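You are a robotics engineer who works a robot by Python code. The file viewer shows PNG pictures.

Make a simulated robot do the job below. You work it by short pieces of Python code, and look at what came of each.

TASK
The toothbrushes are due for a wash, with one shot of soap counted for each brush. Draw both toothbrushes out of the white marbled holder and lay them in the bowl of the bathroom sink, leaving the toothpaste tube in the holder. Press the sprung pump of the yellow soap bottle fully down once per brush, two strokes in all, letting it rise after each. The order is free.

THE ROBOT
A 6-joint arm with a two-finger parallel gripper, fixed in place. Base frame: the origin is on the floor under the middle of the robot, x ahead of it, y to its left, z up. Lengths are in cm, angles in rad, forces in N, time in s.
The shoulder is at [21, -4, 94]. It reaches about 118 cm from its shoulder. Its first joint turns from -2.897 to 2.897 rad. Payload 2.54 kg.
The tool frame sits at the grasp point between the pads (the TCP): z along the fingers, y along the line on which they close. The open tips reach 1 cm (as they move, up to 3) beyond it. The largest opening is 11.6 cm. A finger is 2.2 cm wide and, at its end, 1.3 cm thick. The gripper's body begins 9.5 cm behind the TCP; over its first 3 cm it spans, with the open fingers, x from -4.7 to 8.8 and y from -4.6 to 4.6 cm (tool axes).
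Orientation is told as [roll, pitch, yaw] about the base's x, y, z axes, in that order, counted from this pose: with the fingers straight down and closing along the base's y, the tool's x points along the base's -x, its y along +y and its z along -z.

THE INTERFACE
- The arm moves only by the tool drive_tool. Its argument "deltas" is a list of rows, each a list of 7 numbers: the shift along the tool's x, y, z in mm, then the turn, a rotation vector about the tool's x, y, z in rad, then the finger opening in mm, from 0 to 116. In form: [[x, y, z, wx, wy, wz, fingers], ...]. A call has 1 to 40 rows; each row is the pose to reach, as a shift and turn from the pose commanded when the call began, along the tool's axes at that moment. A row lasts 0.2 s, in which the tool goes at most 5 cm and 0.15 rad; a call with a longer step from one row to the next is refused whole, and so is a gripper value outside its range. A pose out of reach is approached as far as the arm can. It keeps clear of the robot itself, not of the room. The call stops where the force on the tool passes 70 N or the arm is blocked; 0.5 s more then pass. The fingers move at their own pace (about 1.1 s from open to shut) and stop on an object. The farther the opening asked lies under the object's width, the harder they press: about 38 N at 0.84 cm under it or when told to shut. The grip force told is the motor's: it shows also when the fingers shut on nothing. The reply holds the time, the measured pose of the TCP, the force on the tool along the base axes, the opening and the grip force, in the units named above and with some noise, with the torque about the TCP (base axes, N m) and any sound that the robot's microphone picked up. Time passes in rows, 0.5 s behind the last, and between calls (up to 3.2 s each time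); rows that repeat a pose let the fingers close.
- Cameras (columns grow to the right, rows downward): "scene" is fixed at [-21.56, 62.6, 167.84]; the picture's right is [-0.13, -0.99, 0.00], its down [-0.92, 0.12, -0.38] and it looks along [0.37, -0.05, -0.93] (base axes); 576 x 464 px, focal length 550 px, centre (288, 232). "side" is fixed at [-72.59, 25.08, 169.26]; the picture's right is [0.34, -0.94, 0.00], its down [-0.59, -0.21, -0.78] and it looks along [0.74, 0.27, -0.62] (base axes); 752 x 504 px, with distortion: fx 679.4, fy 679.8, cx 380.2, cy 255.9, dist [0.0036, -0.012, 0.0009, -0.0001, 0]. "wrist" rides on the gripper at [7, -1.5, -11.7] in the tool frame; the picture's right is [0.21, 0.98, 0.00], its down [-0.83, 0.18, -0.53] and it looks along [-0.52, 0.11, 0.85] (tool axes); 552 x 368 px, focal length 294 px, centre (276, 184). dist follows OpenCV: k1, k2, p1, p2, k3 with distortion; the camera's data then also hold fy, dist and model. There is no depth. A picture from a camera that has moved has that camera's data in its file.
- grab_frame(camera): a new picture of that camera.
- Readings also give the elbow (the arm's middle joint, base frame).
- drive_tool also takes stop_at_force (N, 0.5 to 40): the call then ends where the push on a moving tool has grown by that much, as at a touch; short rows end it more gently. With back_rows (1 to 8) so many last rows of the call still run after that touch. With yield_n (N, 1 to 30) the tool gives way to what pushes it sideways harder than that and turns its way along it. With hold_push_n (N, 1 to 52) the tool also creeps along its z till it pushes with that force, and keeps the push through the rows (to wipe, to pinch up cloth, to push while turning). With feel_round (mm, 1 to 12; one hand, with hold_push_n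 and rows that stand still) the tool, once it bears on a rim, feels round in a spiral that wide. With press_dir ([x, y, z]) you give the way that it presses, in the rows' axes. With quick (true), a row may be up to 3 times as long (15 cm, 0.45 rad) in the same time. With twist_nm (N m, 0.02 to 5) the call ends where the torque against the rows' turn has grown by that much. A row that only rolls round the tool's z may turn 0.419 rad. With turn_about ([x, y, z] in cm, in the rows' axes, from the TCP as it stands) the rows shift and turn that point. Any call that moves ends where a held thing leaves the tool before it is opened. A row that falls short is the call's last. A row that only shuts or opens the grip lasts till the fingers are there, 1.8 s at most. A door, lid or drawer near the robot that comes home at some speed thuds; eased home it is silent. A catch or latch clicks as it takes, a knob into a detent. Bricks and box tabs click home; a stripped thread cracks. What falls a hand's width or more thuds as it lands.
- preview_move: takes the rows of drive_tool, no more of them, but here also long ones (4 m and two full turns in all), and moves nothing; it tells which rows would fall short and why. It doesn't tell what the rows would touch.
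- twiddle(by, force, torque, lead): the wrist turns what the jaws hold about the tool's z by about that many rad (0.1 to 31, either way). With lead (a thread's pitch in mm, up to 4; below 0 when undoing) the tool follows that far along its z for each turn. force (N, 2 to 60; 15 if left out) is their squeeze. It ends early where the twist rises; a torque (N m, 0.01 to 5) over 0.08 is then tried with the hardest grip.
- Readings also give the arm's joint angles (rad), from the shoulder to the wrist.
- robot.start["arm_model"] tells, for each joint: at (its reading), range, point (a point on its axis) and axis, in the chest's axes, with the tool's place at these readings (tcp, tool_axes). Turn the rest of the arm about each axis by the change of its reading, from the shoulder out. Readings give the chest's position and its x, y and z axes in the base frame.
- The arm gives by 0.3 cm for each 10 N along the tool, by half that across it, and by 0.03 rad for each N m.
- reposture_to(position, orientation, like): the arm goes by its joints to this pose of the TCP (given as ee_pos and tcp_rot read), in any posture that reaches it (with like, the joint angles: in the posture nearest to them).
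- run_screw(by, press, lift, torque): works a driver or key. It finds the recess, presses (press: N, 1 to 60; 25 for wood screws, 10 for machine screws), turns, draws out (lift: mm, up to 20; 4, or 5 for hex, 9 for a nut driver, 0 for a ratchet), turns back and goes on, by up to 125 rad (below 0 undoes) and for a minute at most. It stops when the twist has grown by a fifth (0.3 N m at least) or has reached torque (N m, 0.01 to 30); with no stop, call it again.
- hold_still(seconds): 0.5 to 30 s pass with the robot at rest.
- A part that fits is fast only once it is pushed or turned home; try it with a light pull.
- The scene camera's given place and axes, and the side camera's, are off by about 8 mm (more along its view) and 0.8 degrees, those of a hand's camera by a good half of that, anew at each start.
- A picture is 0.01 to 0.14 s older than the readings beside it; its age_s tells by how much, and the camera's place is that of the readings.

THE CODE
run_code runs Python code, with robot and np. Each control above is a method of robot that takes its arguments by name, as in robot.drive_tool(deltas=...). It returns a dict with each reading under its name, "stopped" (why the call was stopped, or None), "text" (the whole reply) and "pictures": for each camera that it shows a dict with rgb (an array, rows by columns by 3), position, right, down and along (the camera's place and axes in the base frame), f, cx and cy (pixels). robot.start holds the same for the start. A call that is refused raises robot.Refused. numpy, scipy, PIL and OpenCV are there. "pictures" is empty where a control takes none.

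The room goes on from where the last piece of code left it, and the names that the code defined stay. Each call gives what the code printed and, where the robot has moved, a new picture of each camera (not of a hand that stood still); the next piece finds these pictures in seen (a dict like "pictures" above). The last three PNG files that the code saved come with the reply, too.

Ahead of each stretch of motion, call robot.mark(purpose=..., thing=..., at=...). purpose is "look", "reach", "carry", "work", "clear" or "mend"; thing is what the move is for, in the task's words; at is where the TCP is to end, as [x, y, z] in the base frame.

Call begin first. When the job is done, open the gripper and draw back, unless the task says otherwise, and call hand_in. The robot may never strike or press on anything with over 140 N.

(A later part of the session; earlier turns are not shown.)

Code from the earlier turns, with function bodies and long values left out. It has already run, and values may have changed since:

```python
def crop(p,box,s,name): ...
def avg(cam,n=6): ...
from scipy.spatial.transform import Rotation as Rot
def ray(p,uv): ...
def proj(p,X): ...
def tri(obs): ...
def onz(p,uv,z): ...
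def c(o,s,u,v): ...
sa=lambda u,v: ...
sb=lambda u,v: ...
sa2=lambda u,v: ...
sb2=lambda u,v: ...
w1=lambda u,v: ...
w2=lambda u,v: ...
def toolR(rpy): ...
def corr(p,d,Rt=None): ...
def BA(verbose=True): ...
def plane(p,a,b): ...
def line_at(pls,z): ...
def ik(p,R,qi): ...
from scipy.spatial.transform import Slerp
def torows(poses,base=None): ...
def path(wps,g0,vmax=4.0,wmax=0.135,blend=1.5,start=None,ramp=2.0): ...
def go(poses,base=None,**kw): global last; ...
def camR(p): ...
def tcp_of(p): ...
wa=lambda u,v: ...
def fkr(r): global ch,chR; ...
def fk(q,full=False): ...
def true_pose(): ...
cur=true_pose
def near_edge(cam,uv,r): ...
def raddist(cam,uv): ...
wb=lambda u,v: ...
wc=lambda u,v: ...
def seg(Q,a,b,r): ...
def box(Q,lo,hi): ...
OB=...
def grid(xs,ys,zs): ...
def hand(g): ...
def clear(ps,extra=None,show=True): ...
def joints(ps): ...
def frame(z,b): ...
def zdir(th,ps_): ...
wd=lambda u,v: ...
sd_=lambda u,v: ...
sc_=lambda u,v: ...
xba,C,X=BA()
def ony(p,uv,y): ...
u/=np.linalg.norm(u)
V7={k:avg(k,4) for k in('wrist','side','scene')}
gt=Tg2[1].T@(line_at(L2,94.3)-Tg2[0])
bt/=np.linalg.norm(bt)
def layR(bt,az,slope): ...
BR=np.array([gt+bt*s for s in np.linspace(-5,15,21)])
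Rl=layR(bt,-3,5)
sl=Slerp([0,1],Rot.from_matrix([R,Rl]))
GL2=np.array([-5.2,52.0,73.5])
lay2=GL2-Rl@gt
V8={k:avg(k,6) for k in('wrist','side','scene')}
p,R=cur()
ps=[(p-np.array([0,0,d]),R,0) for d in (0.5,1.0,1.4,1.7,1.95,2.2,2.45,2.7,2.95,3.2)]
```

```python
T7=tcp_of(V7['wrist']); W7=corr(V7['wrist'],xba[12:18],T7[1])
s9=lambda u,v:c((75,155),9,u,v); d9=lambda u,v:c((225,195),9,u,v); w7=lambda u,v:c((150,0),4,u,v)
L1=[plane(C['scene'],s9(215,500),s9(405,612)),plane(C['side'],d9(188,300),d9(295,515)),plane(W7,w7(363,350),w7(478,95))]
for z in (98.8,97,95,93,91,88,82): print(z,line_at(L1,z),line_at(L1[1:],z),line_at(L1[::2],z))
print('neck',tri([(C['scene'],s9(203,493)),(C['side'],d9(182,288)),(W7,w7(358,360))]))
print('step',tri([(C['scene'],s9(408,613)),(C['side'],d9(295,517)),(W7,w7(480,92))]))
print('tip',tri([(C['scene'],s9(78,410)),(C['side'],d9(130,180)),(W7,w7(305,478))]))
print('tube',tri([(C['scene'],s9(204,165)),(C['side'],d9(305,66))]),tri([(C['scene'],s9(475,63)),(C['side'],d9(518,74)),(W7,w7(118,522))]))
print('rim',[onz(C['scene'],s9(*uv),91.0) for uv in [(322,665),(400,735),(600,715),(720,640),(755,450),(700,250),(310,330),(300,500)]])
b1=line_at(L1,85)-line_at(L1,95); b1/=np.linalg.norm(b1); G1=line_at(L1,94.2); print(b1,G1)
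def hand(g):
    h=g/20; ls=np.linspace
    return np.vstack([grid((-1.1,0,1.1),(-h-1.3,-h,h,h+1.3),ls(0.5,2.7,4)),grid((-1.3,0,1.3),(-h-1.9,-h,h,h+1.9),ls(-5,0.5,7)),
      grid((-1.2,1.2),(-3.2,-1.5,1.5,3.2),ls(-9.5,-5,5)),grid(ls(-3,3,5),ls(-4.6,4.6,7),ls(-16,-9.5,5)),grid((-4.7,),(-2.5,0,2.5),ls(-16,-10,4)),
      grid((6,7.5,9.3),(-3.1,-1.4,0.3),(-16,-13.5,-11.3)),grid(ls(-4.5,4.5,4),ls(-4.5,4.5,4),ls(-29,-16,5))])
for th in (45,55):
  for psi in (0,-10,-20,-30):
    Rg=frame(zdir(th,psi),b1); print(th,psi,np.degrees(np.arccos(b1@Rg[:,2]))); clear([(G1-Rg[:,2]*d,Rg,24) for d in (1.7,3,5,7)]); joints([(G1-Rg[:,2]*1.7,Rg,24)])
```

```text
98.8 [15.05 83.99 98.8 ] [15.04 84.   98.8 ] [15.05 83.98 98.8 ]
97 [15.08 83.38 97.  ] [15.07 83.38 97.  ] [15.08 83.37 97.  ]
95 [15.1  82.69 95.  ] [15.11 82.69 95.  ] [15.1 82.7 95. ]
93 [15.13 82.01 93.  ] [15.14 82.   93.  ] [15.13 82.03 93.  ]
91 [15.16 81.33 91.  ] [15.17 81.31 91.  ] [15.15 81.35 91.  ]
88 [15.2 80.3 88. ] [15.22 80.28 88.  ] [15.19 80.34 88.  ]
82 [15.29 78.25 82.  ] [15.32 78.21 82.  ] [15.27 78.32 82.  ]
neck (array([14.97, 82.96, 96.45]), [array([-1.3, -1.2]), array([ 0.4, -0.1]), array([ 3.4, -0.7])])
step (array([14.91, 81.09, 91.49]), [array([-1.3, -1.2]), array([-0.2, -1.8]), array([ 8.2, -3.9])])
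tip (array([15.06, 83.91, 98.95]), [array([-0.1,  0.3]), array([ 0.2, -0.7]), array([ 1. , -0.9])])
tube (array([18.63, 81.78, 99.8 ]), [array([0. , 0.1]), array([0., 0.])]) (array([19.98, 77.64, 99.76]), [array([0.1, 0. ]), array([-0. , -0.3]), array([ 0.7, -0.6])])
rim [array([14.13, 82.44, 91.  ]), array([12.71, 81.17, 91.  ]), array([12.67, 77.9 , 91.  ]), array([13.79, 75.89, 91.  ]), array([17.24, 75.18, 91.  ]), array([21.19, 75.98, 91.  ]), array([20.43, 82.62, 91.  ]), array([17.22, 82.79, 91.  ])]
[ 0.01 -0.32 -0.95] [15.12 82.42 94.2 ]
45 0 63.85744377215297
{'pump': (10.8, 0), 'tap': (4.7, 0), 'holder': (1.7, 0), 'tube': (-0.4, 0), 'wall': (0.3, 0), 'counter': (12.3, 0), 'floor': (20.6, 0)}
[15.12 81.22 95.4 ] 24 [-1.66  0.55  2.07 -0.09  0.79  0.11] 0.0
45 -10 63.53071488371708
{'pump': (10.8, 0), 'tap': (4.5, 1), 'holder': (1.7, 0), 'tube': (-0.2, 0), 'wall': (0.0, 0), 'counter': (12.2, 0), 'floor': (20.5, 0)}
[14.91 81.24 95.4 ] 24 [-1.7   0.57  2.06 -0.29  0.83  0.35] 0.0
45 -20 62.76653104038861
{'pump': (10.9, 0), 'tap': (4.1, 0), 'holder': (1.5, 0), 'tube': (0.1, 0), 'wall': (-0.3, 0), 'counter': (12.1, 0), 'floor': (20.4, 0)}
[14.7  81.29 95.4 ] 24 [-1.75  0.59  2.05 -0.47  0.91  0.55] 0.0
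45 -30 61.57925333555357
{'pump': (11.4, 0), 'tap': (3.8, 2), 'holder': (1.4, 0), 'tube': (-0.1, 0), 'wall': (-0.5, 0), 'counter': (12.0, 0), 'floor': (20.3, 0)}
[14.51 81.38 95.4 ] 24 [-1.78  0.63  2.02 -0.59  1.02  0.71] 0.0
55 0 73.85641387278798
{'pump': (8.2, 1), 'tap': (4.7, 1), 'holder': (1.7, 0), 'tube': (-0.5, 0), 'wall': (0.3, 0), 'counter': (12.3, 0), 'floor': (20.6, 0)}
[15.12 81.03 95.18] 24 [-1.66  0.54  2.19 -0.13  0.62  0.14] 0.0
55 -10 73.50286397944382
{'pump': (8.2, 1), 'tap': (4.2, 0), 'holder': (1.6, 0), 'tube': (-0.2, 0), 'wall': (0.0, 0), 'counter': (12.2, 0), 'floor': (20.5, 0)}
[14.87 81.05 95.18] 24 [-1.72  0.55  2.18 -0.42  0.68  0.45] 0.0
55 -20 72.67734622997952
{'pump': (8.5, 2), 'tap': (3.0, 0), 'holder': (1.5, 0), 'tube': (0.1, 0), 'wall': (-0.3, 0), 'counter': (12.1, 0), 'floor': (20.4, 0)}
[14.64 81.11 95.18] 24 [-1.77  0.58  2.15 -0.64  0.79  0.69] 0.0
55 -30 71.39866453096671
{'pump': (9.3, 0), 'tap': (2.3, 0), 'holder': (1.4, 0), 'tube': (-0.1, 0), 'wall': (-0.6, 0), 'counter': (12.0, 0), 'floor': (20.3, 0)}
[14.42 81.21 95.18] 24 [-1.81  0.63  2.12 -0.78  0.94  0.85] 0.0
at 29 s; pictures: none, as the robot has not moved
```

```python
crop(V8['scene'],(45,20,95,70),14,'a.png'); crop(V8['side'],(270,100,320,150),14,'b.png')
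print('outlet',tri([(C['scene'],(75,60)),(C['side'],(288,141))]))
def tube(Q):
    cxy=np.array([19.3,79.7]); e=np.array([-0.31,0.95]); n=np.array([0.95,0.31]); ptsT=[]
    for z in np.arange(91,100.1,0.6):
        a=1.75+(z-91)*0.05; b=max(0.1,1.2-(z-91)*0.115)
        for t in np.linspace(0,2*np.pi,28,endpoint=False): ptsT.append([*(cxy+e*a*np.cos(t)+n*b*np.sin(t)),z])
    from scipy.spatial import cKDTree
    return cKDTree(ptsT).query(Q)[0]
OB['tube']=tube
OB['holder']=lambda Q:box(Q,(12.6,75.2,80),(22.3,82.9,91.3))
G1=line_at(L1,93.9)
for th in (50,56):
  for psi in (0,-8,-15):
    Rg=frame(zdir(th,psi),b1); print(th,psi); clear([(G1-Rg[:,2]*d,Rg,22) for d in (1.95,2.5,3,4,5,7)])
Rg1=frame(zdir(52,-8),b1); pre1=G1-Rg1[:,2]*7.0
p,R=cur(); sl=Slerp([0,1],Rot.from_matrix([R,Rg1]))
up=p+np.array([-0.8,0,6])
ps=path([(up,R,32,2.0),([3,59,97],sl(0.55).as_matrix(),28),(pre1-Rg1[:,2]*4,Rg1,24),(pre1,Rg1,24,2.0)],32)
clear(ps[3:]); joints(ps); print(robot.preview_move(deltas=torows(ps))['text'])
```

```text
outlet (array([ 35.74,  83.99, 103.23]), [array([ 0.5, -0.4]), array([-0.4,  0.2])])
50 0
{'pump': (9.3, 3), 'tap': (4.7, 0), 'holder': (1.2, 0), 'tube': (0.3, 1), 'wall': (0.6, 0), 'counter': (12.1, 0), 'floor': (20.4, 0)}
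50 -8
{'pump': (9.3, 3), 'tap': (4.5, 2), 'holder': (1.2, 0), 'tube': (0.4, 0), 'wall': (0.4, 0), 'counter': (12.1, 0), 'floor': (20.4, 0)}
50 -15
{'pump': (9.3, 2), 'tap': (4.2, 3), 'holder': (1.1, 0), 'tube': (0.6, 0), 'wall': (0.2, 0), 'counter': (12.0, 0), 'floor': (20.3, 0)}
56 0
{'pump': (7.6, 2), 'tap': (4.7, 0), 'holder': (1.2, 0), 'tube': (0.3, 1), 'wall': (0.6, 0), 'counter': (12.1, 0), 'floor': (20.4, 0)}
56 -8
{'pump': (7.6, 1), 'tap': (4.3, 0), 'holder': (1.2, 0), 'tube': (0.5, 0), 'wall': (0.4, 0), 'counter': (12.1, 0), 'floor': (20.4, 0)}
56 -15
{'pump': (7.7, 1), 'tap': (3.3, 0), 'holder': (1.1, 0), 'tube': (0.7, 0), 'wall': (0.2, 0), 'counter': (12.0, 0), 'floor': (20.3, 0)}
{'pump': (9.0, 9), 'tap': (3.3, 13), 'holder': (4.3, 19), 'tube': (1.7, 19), 'wall': (4.3, 19), 'counter': (5.0, 0), 'floor': (4.6, 0)}
[-5.99 52.03 74.88] 32 [-2.18  0.8   2.39 -0.43  1.88 -0.97] 0.0
[-6.12 52.03 75.86] 32 [-2.18  0.78  2.37 -0.43  1.88 -0.96] 0.0
[-6.36 52.03 77.63] 32 [-2.18  0.76  2.33 -0.43  1.89 -0.96] 0.0
[-6.49 52.11 79.61] 32 [-2.18  0.73  2.3  -0.42  1.88 -0.95] 0.0
[-6.06 52.51 81.59] 32 [-2.17  0.68  2.26 -0.4   1.85 -0.9 ] 0.0
[-5.03 53.27 83.57] 31 [-2.14  0.62  2.23 -0.38  1.78 -0.82] 0.0
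[-3.85 54.11 85.56] 31 [-2.11  0.56  2.2  -0.35  1.7  -0.73] 0.0
[-2.66 54.96 87.54] 30 [-2.08  0.5   2.17 -0.33  1.62 -0.65] 0.0
[-1.47 55.81 89.53] 30 [-2.05  0.45  2.13 -0.31  1.54 -0.57] 0.0
[-0.28 56.66 91.51] 29 [-2.02  0.39  2.11 -0.29  1.46 -0.48] 0.0
[ 0.91 57.51 93.5 ] 29 [-1.99  0.34  2.08 -0.28  1.38 -0.4 ] 0.0
[ 2.11 58.41 95.42] 28 [-1.96  0.3   2.05 -0.27  1.29 -0.32] 0.0
[ 3.47 59.77 96.86] 28 [-1.93  0.27  2.04 -0.26  1.21 -0.23] 0.0
[ 5.01 61.72 97.67] 27 [-1.89  0.26  2.04 -0.26  1.13 -0.16] 0.0
[ 6.63 63.9  98.22] 27 [-1.86  0.27  2.05 -0.26  1.05 -0.07] 0.0
[ 8.25 66.1  98.77] 26 [-1.83  0.28  2.06 -0.26  0.97  0.01] 0.0
[ 9.88 68.29 99.31] 25 [-1.8   0.29  2.07 -0.28  0.89  0.11] 0.0
[11.5  70.48 99.86] 25 [-1.77  0.31  2.08 -0.3   0.82  0.22] 0.0
[ 12.98  72.6  100.22] 24 [-1.75  0.34  2.09 -0.34  0.76  0.33] 0.0
[13.89 74.47 99.87] 24 [-1.73  0.37  2.11 -0.36  0.72  0.39] 0.0
[14.22 75.93 98.94] 24 [-1.73  0.41  2.12 -0.36  0.72  0.4 ] 0.0
[14.33 76.7  98.33] 24 [-1.72  0.43  2.13 -0.35  0.71  0.39] 0.0
[14.35 76.86 98.21] 24 [-1.72  0.44  2.13 -0.35  0.71  0.39] 0.0
every row is in reach
at 29 s; pictures: scene, wrist, side, a.png, b.png
```

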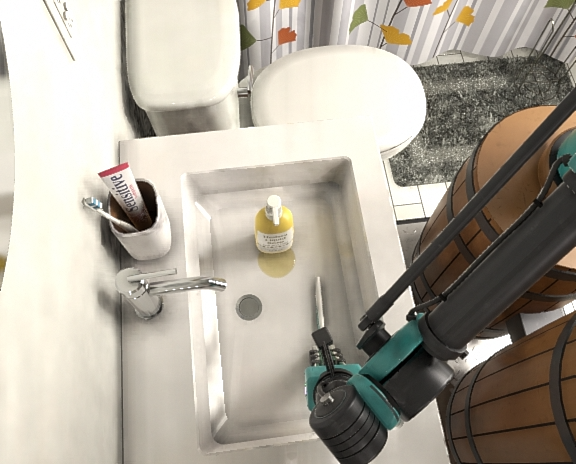

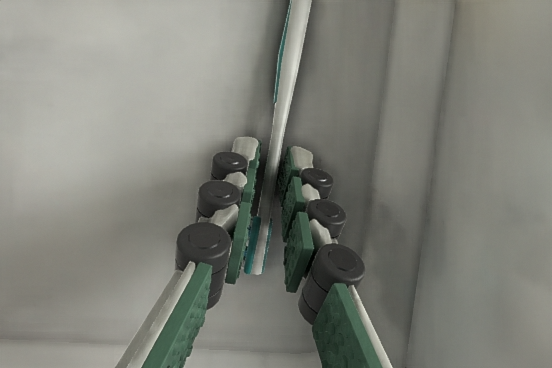

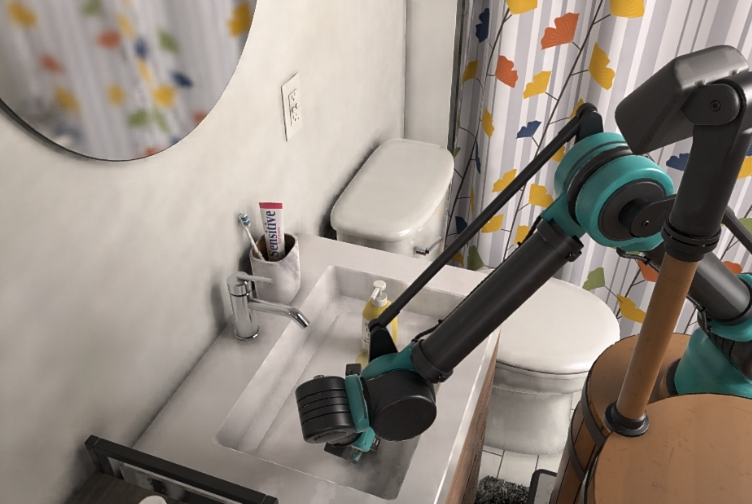

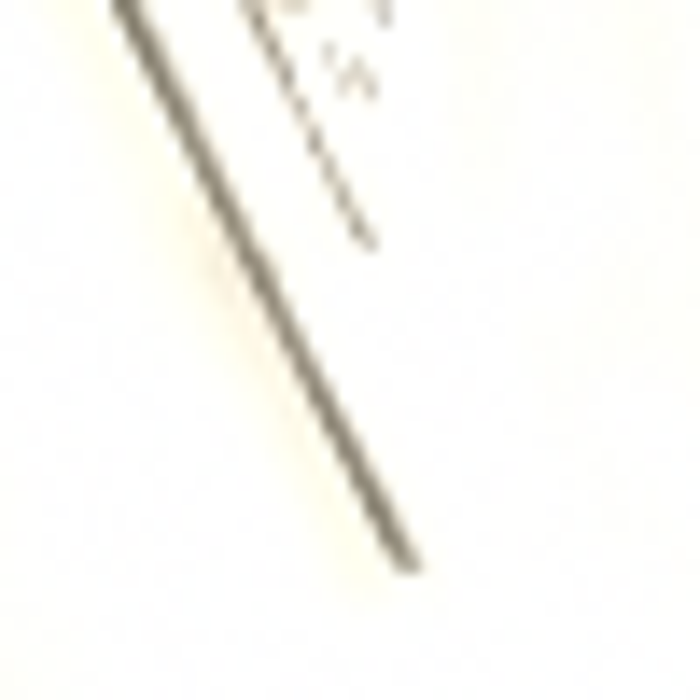

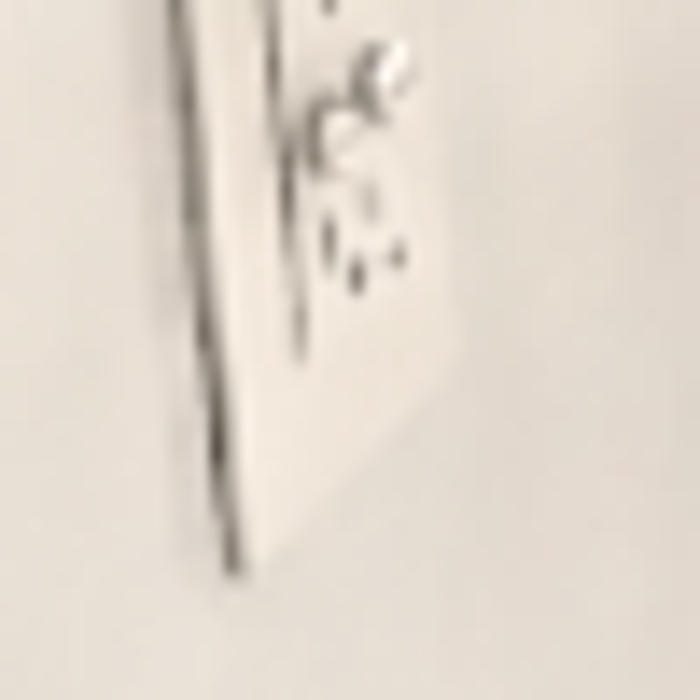

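```python
Rg1=frame(zdir(52,-7),b1); pre1=G1-Rg1[:,2]*7.0
p,R=cur(); sl=Slerp([0,1],Rot.from_matrix([R,Rg1]))
robot.mark(purpose='clear',thing='front toothbrush',at=up.tolist())
ps0=[(p,R,30),(p+[0,0,0.1],R,30)]+path([(up,R,30,2.0)],30,blend=0.8,start=(p+[0,0,0.1],R))
r=go(ps0)
assert r['stopped'] is None and r['opening']>2.5
ps=path([([4.5,58,98],sl(0.55).as_matrix(),28),(pre1-Rg1[:,2]*4,Rg1,23),(pre1,Rg1,23,2.0)],30,blend=1.3)
clear(ps)
robot.mark(purpose='reach',thing='back toothbrush',at=(G1-Rg1[:,2]*1.9).tolist())
r=go(ps); print(cur()[0],pre1)
V9={k:avg(k,5) for k in('wrist','side','scene')}
crop(V9['wrist'],(150,20,400,290),4,'a.png')
crop(V9['side'],(225,170,365,320),6,'b.png')
crop(V9['scene'],(75,130,235,270),6,'c.png')
```

```text
time: 30.8
ee_pos: [-6.79, 52.21, 80.47]
tcp_rot: [-0.003, 0.522, 3.073]
contact_force: [0.0, -0.3, 0.6]
torque: [-0.01, -0.01, -0.02]
opening: 2.97
grip_force: 0.0
joint angles: [-2.185, 0.728, 0.0, 2.286, -0.422, 1.888, -0.955]
elbow: [3.99, 20.3, 127.39]
joints allow a turn about the tool's z of: [3.84, -1.92]
chest position: [21.02, 0.38, 94.47]
chest axes: [[1.0, 0.0, -0.0003], [0.0, 1.0, -0.0025], [0.0003, 0.0025, 1.0]]
{'pump': (8.4, 8), 'tap': (4.2, 13), 'holder': (4.3, 19), 'tube': (1.7, 19), 'wall': (4.4, 19), 'counter': (5.2, 0), 'floor': (5.9, 0)}
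time: 35.0
ee_pos: [14.52, 76.76, 98.26]
tcp_rot: [-0.077, -0.904, 1.542]
contact_force: [0.8, 0.7, 0.7]
torque: [0.0, -0.03, 0.02]
opening: 2.37
grip_force: 0.1
joint angles: [-1.716, 0.436, 0.0, 2.145, -0.33, 0.707, 0.365]
elbow: [18.35, 14.41, 134.18]
joints allow a turn about the tool's z of: [2.618, -3.316]
chest position: [21.06, 0.4, 94.46]
chest axes: [[1.0, 0.0, -0.0008], [0.0, 1.0, -0.0027], [0.0008, 0.0027, 1.0]]
[14.4  76.64 98.24] [14.45 76.84 98.21]
at 35 s; pictures: scene, wrist, side, a.png, b.png, c.png
```

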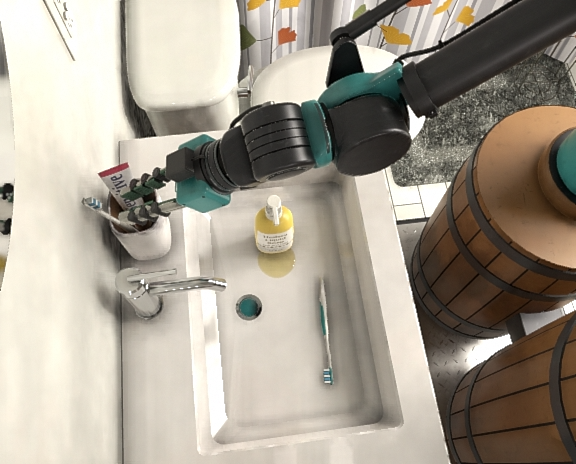

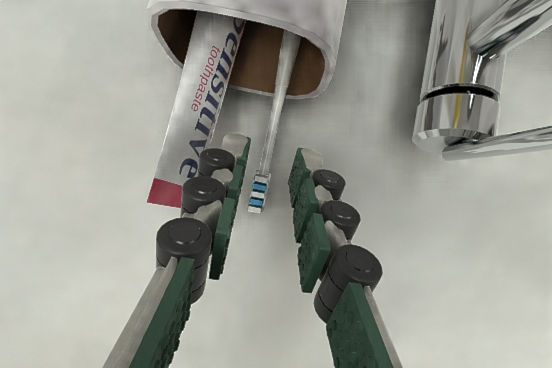

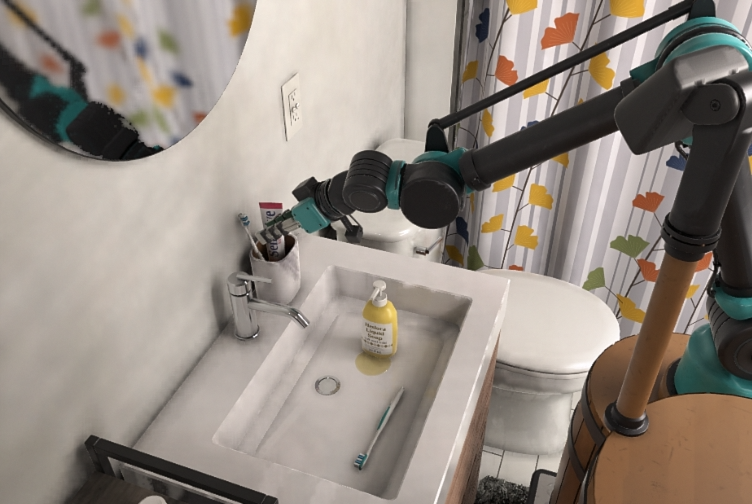

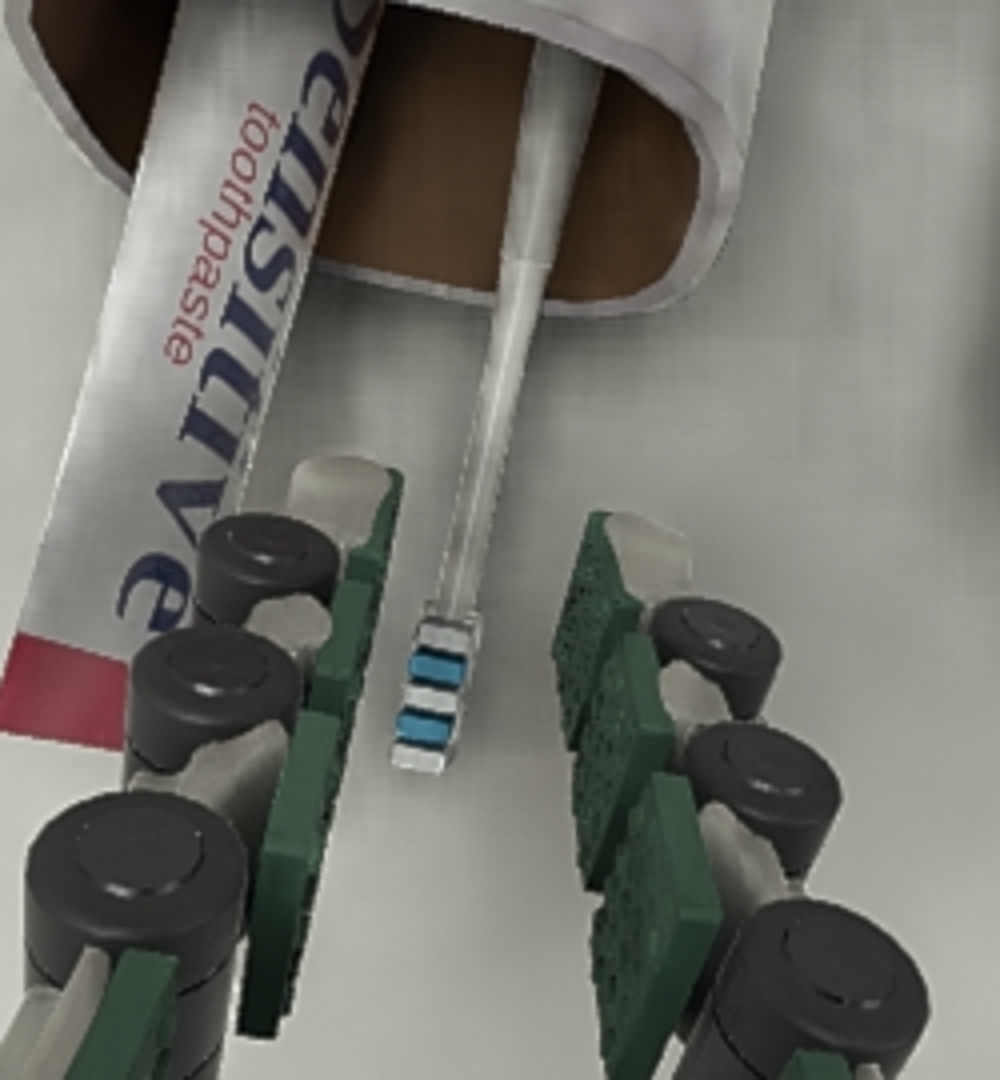

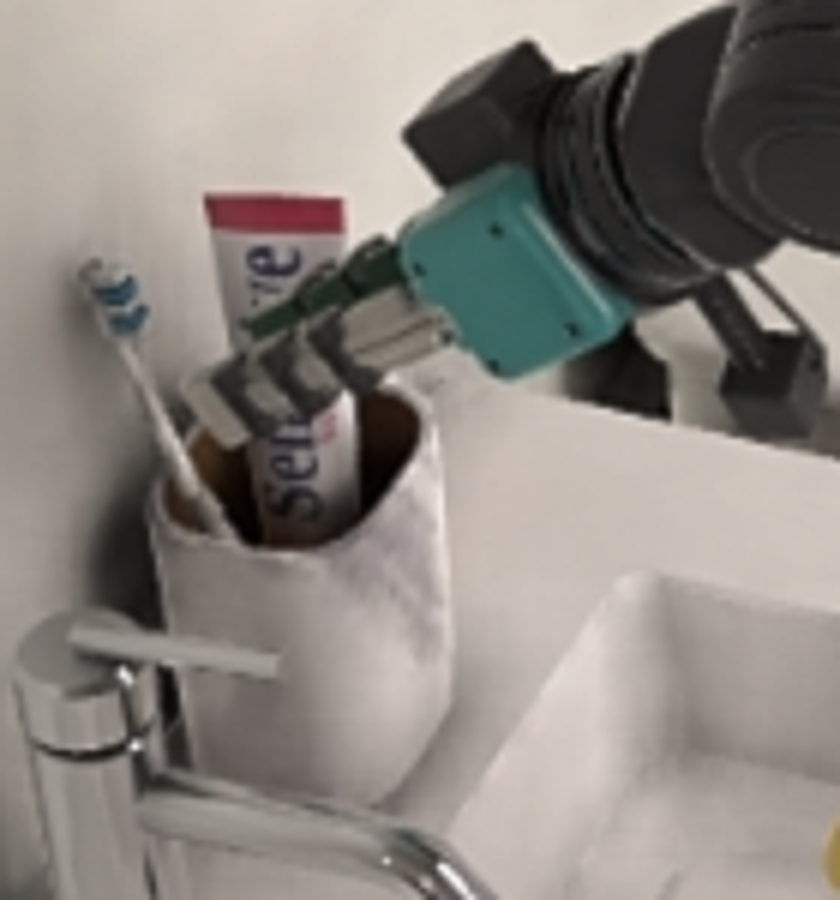

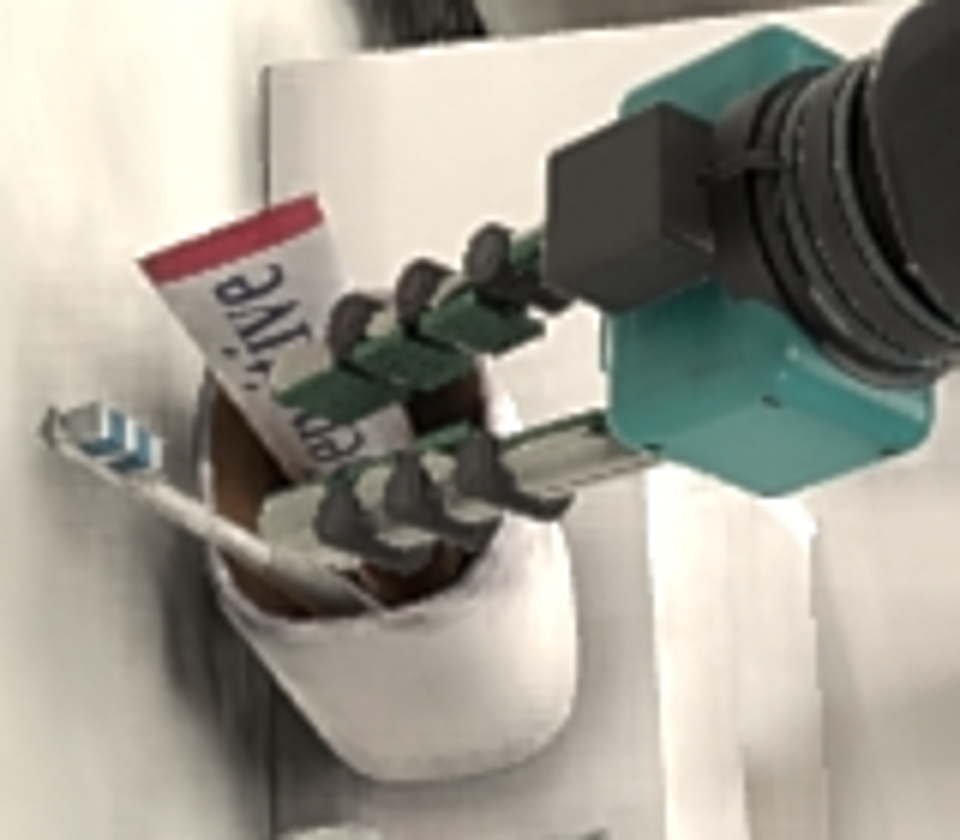

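```python
T9=tcp_of(V9['wrist']); W9=corr(V9['wrist'],xba[12:18],T9[1]); w9=lambda u,v:c((150,20),4,u,v)
L1b=L1+[plane(W9,w9(526,262),w9(457,605))]
for z in (97,95,93.9,93,91,82): print(z,line_at(L1b,z),T9[1].T@(line_at(L1b,z)-T9[0]),T9[1].T@(line_at([L1b[1],L1b[3]],z)-T9[0]))
print('step',tri([(C['scene'],s9(408,613)),(C['side'],d9(295,517)),(W9,w9(526,262))]))
print('neck',tri([(W7,w7(358,360)),(C['side'],d9(182,288)),(W9,w9(455,612))]))
print('rim',[onz(W9,w9(*uv),91.2) for uv in [(500,292),(500,310),(570,50),(580,25),(698,180)]])
print('brush 2 lies',onz(C['scene'],(322,278),72.6),onz(C['scene'],(328,385),72.6))
G1=line_at(L1b,93.9); tg=G1-T9[1][:,2]*1.85; print(T9[1].T@(tg-T9[0]))
clear([(T9[0]+(tg-T9[0])*s,T9[1],23.7) for s in np.linspace(0,1,8)])
```

```text
97 [15.03 83.35 97.  ] [-3.19  0.01  6.07] [-3.14  0.07  6.01]
95 [15.07 82.67 95.  ] [-1.2   0.02  6.78] [-1.15  0.07  6.71]
93.9 [15.08 82.3  93.9 ] [-0.1   0.02  7.17] [-0.05  0.07  7.09]
93 [15.1  81.99 93.  ] [0.79 0.02 7.48] [0.85 0.07 7.41]
91 [15.13 81.31 91.  ] [2.79 0.03 8.19] [2.84 0.07 8.11]
82 [15.27 78.24 82.  ] [11.75  0.05 11.36] [11.82  0.08 11.26]
step (array([14.93, 81.06, 91.14]), [array([-0.5, -0.5]), array([ 0.2, -0.4]), array([ 2.5, -1.4])])
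neck (array([15.02, 83.11, 96.51]), [array([ 1.7, -0.3]), array([-0.2, -0.7]), array([-0.4, -0.8])])
rim [array([15.43, 82.52, 91.2 ]), array([15.39, 83.25, 91.2 ]), array([14.94, 75.83, 91.2 ]), array([14.88, 75.38, 91.2 ]), array([13.05, 77.8 , 91.2 ])]
brush 2 lies [ 8.46 49.98 72.6 ] [-10.18  51.83  72.6 ]
[-0.1   0.02  5.32]
{'pump': (8.7, 4), 'tap': (4.4, 7), 'holder': (1.1, 7), 'tube': (0.3, 7), 'wall': (0.3, 7), 'counter': (12.0, 7), 'floor': (20.3, 7)}
at 35 s; pictures: none, as the robot has not moved
```

```python
robot.mark(purpose='reach',thing='back toothbrush',at=tg.tolist())
rows=[[-0.7*z/52.5,0.6*z/52.5,z,0,0,0,23] for z in (4,9,14,19,24,29,34,39,44,48,51,52.5)]
last=robot.drive_tool(deltas=rows,stop_at_force=4); print(last['text']); print(cur()[0])
if last['stopped'] is None:
    last=robot.drive_tool(deltas=[[0,0,0,0,0,0,0]]); print(last['text'])
V10={k:avg(k,4) for k in('wrist','side','scene')}
crop(V10['wrist'],(150,20,400,290),4,'a.png')
crop(V10['side'],(225,170,365,320),6,'b.png')
crop(V10['scene'],(75,130,235,270),6,'c.png')
```

```text
time: 37.9
ee_pos: [15.03, 80.83, 95.01]
tcp_rot: [-0.076, -0.904, 1.543]
contact_force: [0.2, 0.3, 0.3]
torque: [0.01, -0.02, 0.0]
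opening: 2.37
grip_force: 0.0
joint angles: [-1.7, 0.552, 0.0, 2.166, -0.311, 0.702, 0.339]
elbow: [18.05, 19.09, 132.13]
joints allow a turn about the tool's z of: [2.618, -3.316]
chest position: [21.06, 0.43, 94.46]
chest axes: [[1.0, 0.0, -0.0008], [0.0, 1.0, -0.0029], [0.0008, 0.0029, 1.0]]
[15.03 80.81 94.94]
time: 38.9
ee_pos: [14.97, 80.86, 95.03]
tcp_rot: [-0.073, -0.901, 1.541]
contact_force: [-0.2, 0.1, 0.9]
mean force: [-0.08, -0.19, -0.16]
torque: [-0.04, 0.03, 0.01]
opening: 1.09
grip_force: 38.0
joint angles: [-1.7, 0.552, 0.0, 2.164, -0.311, 0.702, 0.339]
elbow: [18.05, 19.09, 132.13]
joints allow a turn about the tool's z of: [2.618, -3.316]
chest position: [21.06, 0.43, 94.46]
chest axes: [[1.0, 0.0, -0.0008], [0.0, 1.0, -0.003], [0.0008, 0.003, 1.0]]
at 39 s; pictures: scene, wrist, side, a.png, b.png, c.png
```

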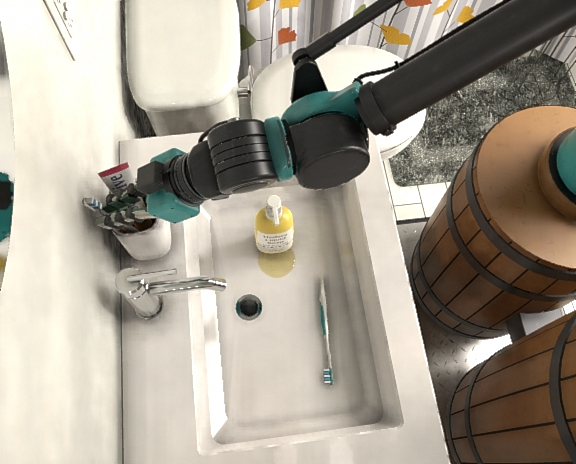

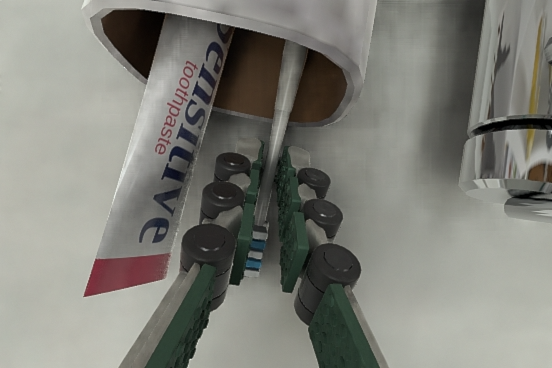

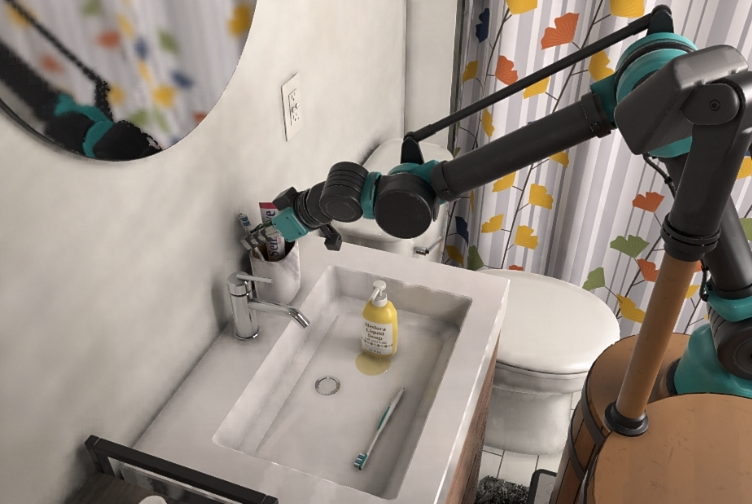

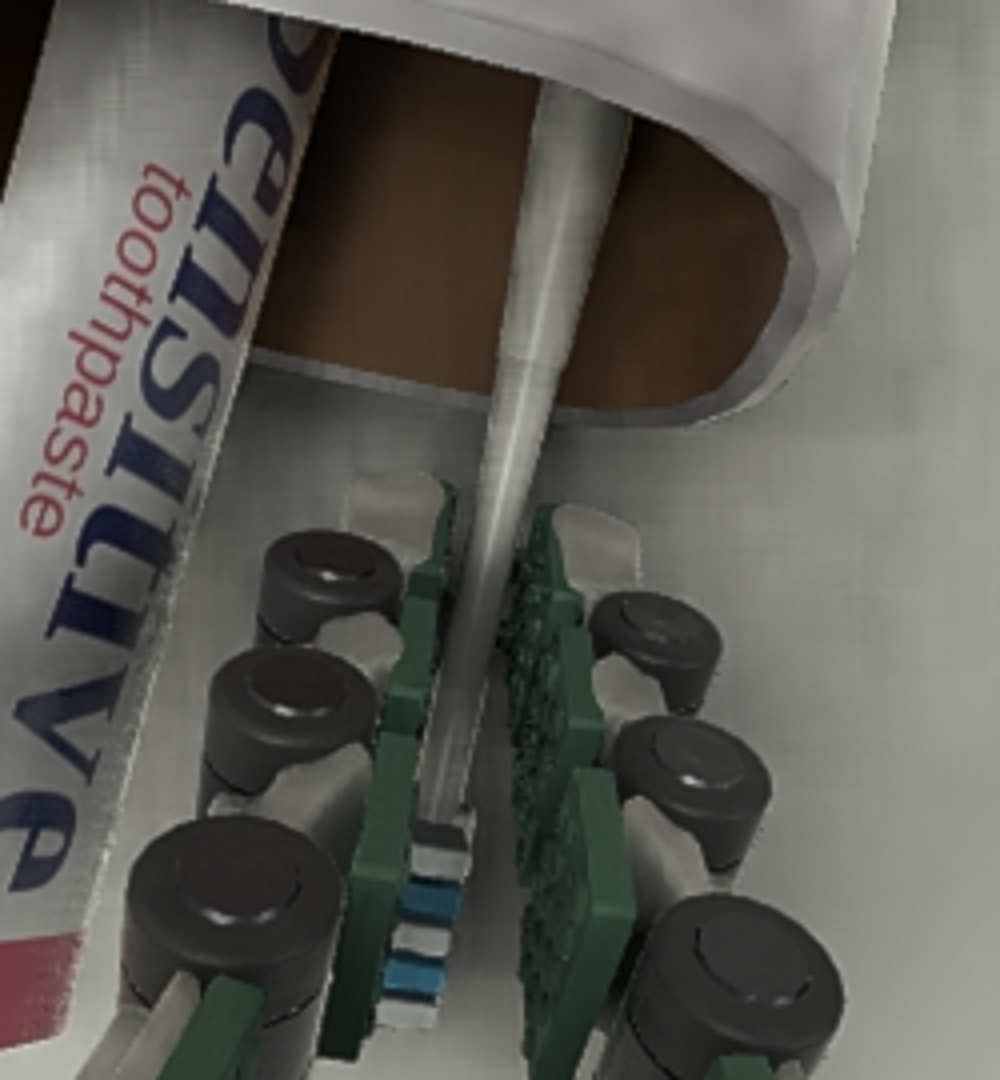

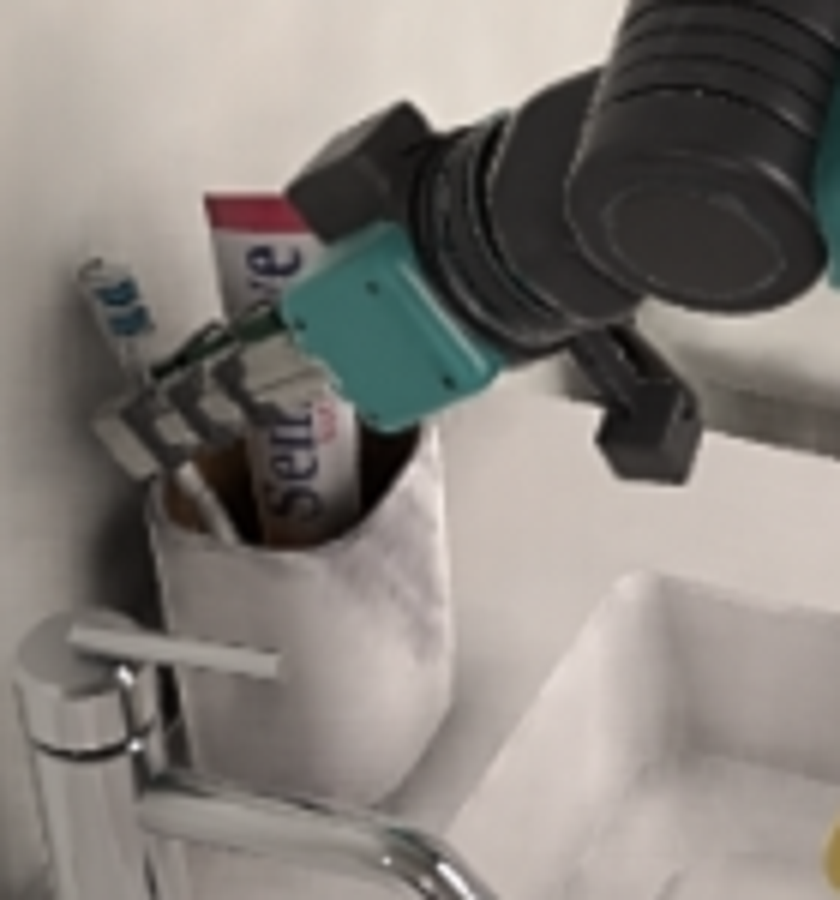

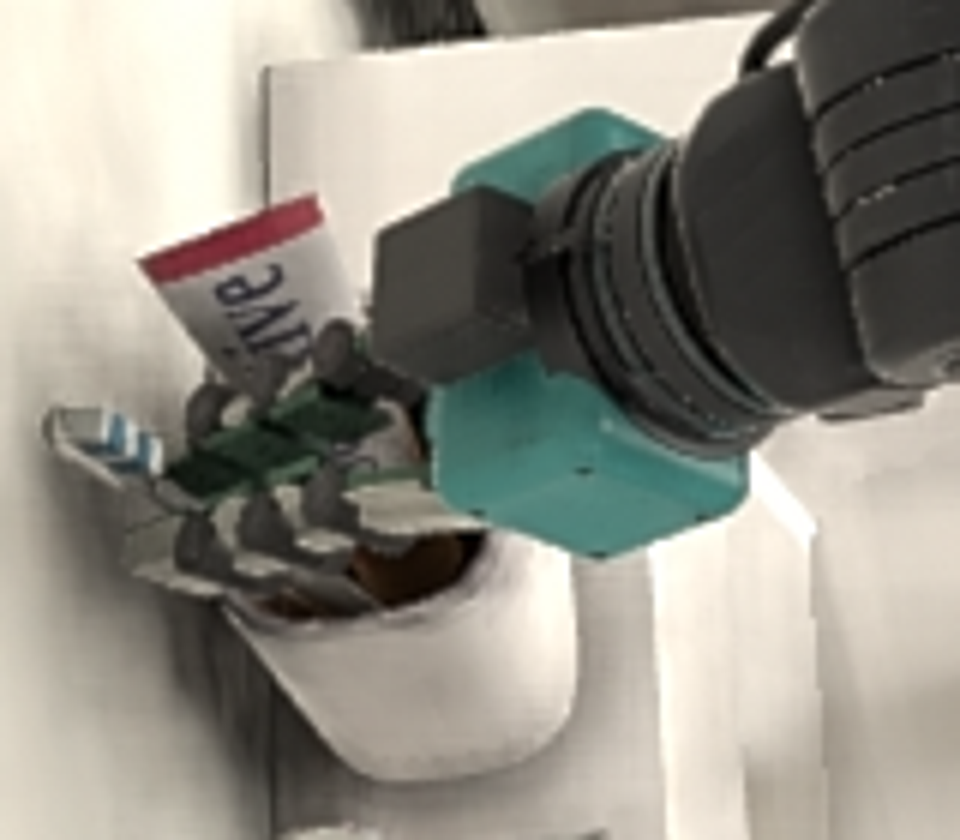

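```python
p,R=cur(); Tg1=(p,R)
gt1=R.T@(line_at(L1b,93.85)-p); bt1=R.T@(line_at(L1b,83.85)-line_at(L1b,93.85)); bt1/=np.linalg.norm(bt1); print(gt1,bt1)
BR1=np.array([gt1+bt1*s for s in np.linspace(-5.3,14,21)])
Rl1=layR(bt1,-5,2); GL1=np.array([-5.5,58.0,73.0]); lay1=GL1-Rl1@gt1
sl=Slerp([0,1],Rot.from_matrix([R,Rl1]))
ps=path([(p+[0,-0.2,2],R,0,1.2),(p+[0,-0.5,14.2],R,0,2.0),([10,68,110.5],sl(0.2).as_matrix(),0),([-1,60,105],sl(0.55).as_matrix(),0),([-7,58,91],sl(0.9).as_matrix(),0),(lay1+[0,0,7],Rl1,0,3.5),(lay1+[0,0,1.8],Rl1,0,2.0)],0)
print(len(ps)); clear(ps); clear(ps[10:]); clear(ps[10:],BR1); joints(ps)
print([ (pp+RR@BR1[-1]).round(1).tolist() for pp,RR,g in ps])
print(robot.preview_move(deltas=torows(ps+[(lay1,Rl1,0)]))['text'])
```

```text
[-0.06  0.09  1.8 ] [0.94 0.   0.34]
30
{'pump': (8.8, 0), 'tap': (5.0, 0), 'holder': (1.1, 0), 'tube': (1.4, 0), 'wall': (0.5, 0), 'counter': (5.6, 29), 'floor': (1.5, 29)}
{'pump': (13.5, 19), 'tap': (6.9, 19), 'holder': (15.6, 0), 'tube': (9.1, 0), 'wall': (6.3, 0), 'counter': (5.6, 19), 'floor': (1.5, 19)}
{'pump': (5.5, 14), 'tap': (9.0, 0), 'holder': (6.1, 0), 'tube': (7.5, 0), 'wall': (5.6, 0), 'counter': (6.4, 15), 'floor': (2.2, 19)}
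[14.99 80.82 95.03] 0 [-1.7   0.55  2.15 -0.31  0.71  0.33] 0.0
[14.99 80.77 95.59] 0 [-1.7   0.54  2.14 -0.31  0.71  0.33] 0.0
[14.99 80.68 96.75] 0 [-1.7   0.52  2.12 -0.31  0.71  0.33] 0.0
[14.99 80.6  98.38] 0 [-1.7   0.5   2.08 -0.31  0.71  0.33] 0.0
[ 14.99  80.55 100.28] 0 [-1.7   0.48  2.04 -0.31  0.71  0.34] 0.0
[ 14.99  80.5  102.22] 0 [-1.7   0.46  2.   -0.31  0.71  0.34] 0.0
[ 14.99  80.45 104.16] 0 [-1.7   0.44  1.95 -0.31  0.71  0.34] 0.0
[ 14.99  80.41 106.1 ] 0 [-1.7   0.43  1.91 -0.31  0.71  0.34] 0.0
[ 14.86  80.04 107.9 ] 0 [-1.7   0.41  1.87 -0.3   0.71  0.32] 0.0
[ 14.18  78.32 109.11] 0 [-1.71  0.37  1.84 -0.28  0.73  0.27] 0.0
[ 12.9   75.16 109.7 ] 0 [-1.73  0.31  1.82 -0.24  0.77  0.18] 0.0
[ 11.44  71.62 110.07] 0 [-1.75  0.25  1.81 -0.21  0.83  0.08] 0.0
[  9.78  68.59 110.06] 0 [-1.77  0.21  1.79 -0.19  0.89 -0.01] 0.0
[  7.79  66.44 109.38] 0 [-1.81  0.2   1.79 -0.18  0.96 -0.1 ] 0.0
[  5.62  64.81 108.31] 0 [-1.84  0.21  1.79 -0.17  1.03 -0.18] 0.0
[  3.42  63.22 107.21] 0 [-1.88  0.22  1.79 -0.16  1.1  -0.26] 0.0
[  1.25  61.64 106.08] 0 [-1.92  0.24  1.79 -0.16  1.18 -0.34] 0.0
[ -0.68  60.37 104.53] 0 [-1.95  0.27  1.81 -0.17  1.26 -0.41] 0.0
[ -2.16  59.63 102.22] 0 [-1.98  0.31  1.84 -0.17  1.34 -0.5 ] 0.0
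[-3.37 59.21 99.47] 0 [-2.    0.37  1.88 -0.17  1.41 -0.58] 0.0
[-4.57 58.81 96.67] 0 [-2.02  0.43  1.92 -0.18  1.49 -0.67] 0.0
[-5.74 58.42 93.87] 0 [-2.05  0.49  1.97 -0.2   1.56 -0.75] 0.0
[-6.52 58.14 90.93] 0 [-2.07  0.55  2.01 -0.22  1.63 -0.83] 0.0
[-6.6  58.06 87.72] 0 [-2.07  0.61  2.07 -0.23  1.68 -0.9 ] 0.0
[-6.28 58.09 84.42] 0 [-2.07  0.66  2.13 -0.25  1.71 -0.96] 0.0
[-6.05 58.12 81.58] 0 [-2.07  0.71  2.18 -0.26  1.73 -0.99] 0.0
[-5.98 58.13 79.37] 0 [-2.07  0.74  2.22 -0.26  1.74 -1.  ] 0.0
[-5.98 58.13 77.65] 0 [-2.07  0.77  2.25 -0.26  1.74 -1.  ] 0.0
[-5.98 58.13 76.72] 0 [-2.07  0.78  2.27 -0.26  1.74 -1.  ] 0.0
[-5.98 58.13 76.53] 0 [-2.07  0.78  2.27 -0.26  1.74 -1.  ] 0.0
[[15.3, 77.8, 80.7], [15.3, 77.7, 81.3], [15.3, 77.6, 82.4], [15.3, 77.5, 84.1], [15.3, 77.5, 86.0], [15.3, 77.4, 87.9], [15.3, 77.4, 89.8], [15.3, 77.3, 91.8], [15.2, 76.9, 93.6], [15.0, 74.8, 94.9], [14.6, 71.0, 95.8], [14.1, 66.8, 96.5], [13.6, 63.1, 97.0], [12.8, 60.5, 96.9], [11.8, 58.5, 96.6], [10.9, 56.7, 96.4], [9.9, 55.2, 96.2], [9.1, 54.1, 95.6], [8.7, 53.7, 94.4], [8.4, 53.8, 92.7], [8.0, 54.1, 90.9], [7.6, 54.5, 89.2], [7.3, 55.0, 87.2], [7.5, 55.6, 84.6], [8.0, 56.2, 81.8], [8.3, 56.7, 79.3], [8.4, 56.8, 77.1], [8.4, 56.8, 75.4], [8.4, 56.8, 74.5], [8.4, 56.8, 74.3]]
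every row is in reach
at 39 s; pictures: scene, wrist, side
```

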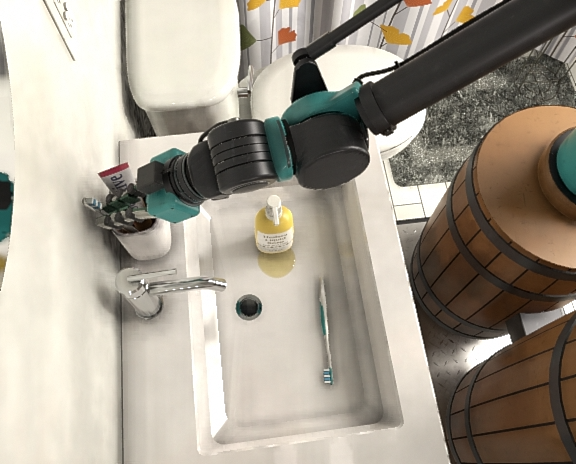

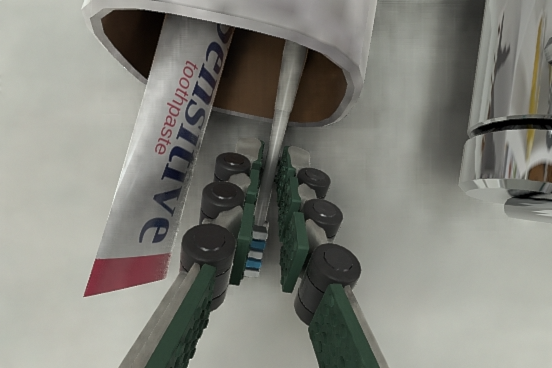

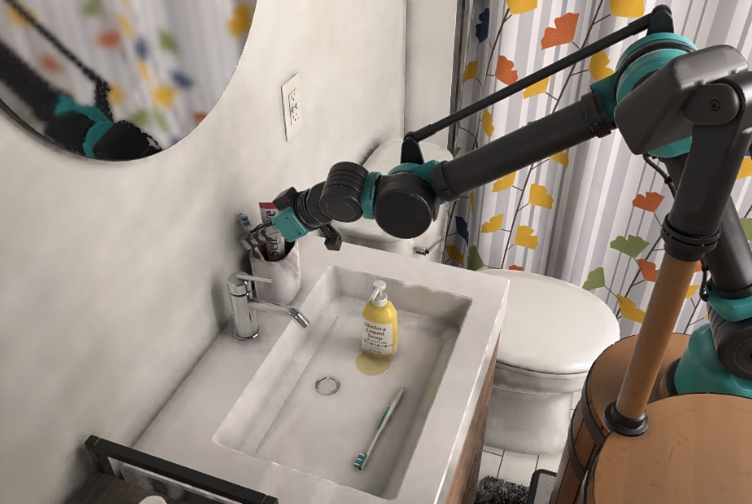

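```python
for uv in [(60,147),(100,159),(130,160),(160,152),(190,131),(215,102),(240,55)]: print(uv,ony(C['side'],uv,84.0),ony(C['side'],uv,83.0))
print([ (pp+RR@BR1[0]).round(1).tolist() for pp,RR,g in ps[:13]])
```

```text
(60, 147) [-18.89  84.   130.46] [-19.79  83.   131.12]
(100, 159) [-13.48  84.   125.93] [-14.48  83.   126.67]
(130, 160) [ -8.4   84.   123.01] [ -9.49  83.   123.8 ]
(160, 152) [ -2.19  84.   120.92] [ -3.38  83.   121.75]
(190, 131) [  5.47  84.   120.45] [  4.15  83.   121.29]
(215, 102) [ 13.12  84.   121.78] [ 11.67  83.   122.59]
(240, 55) [ 22.24  84.   126.06] [ 20.63  83.   126.8 ]
[[15.0, 84.0, 99.0], [15.0, 83.9, 99.5], [15.0, 83.8, 100.7], [15.0, 83.8, 102.3], [15.0, 83.7, 104.2], [15.0, 83.7, 106.2], [15.0, 83.6, 108.1], [15.0, 83.6, 110.0], [14.8, 83.2, 111.8], [13.9, 81.6, 112.9], [12.3, 78.6, 113.3], [10.4, 75.2, 113.5], [8.3, 72.3, 113.1]]
at 39 s; pictures: none, as the robot has not moved
```

```python
robot.mark(purpose='carry',thing='back toothbrush',at=lay1.tolist())
r=go(ps); print(cur()[0])
V11={k:avg(k,4) for k in('wrist','side','scene')}
crop(V11['side'],(215,185,465,490),3,'b.png')
crop(V11['scene'],(75,150,400,450),3,'c.png')
```

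```text
time: 45.2
ee_pos: [-6.03, 58.38, 76.44]
tcp_rot: [-0.012, 0.302, 3.051]
contact_force: [-0.5, -0.3, 0.5]
torque: [0.0, -0.03, -0.02]
opening: 1.09
grip_force: 37.7
joint angles: [-2.072, 0.787, 0.0, 2.29, -0.26, 1.726, -1.0]
elbow: [5.82, 23.6, 125.54]
joints allow a turn about the tool's z of: [4.014, -1.92]
chest position: [21.03, 0.42, 94.47]
chest axes: [[1.0, 0.0, -0.0004], [0.0, 1.0, -0.0029], [0.0004, 0.0029, 1.0]]
[-5.99 58.35 76.48]
at 45 s; pictures: scene, wrist, side, b.png, c.png
```

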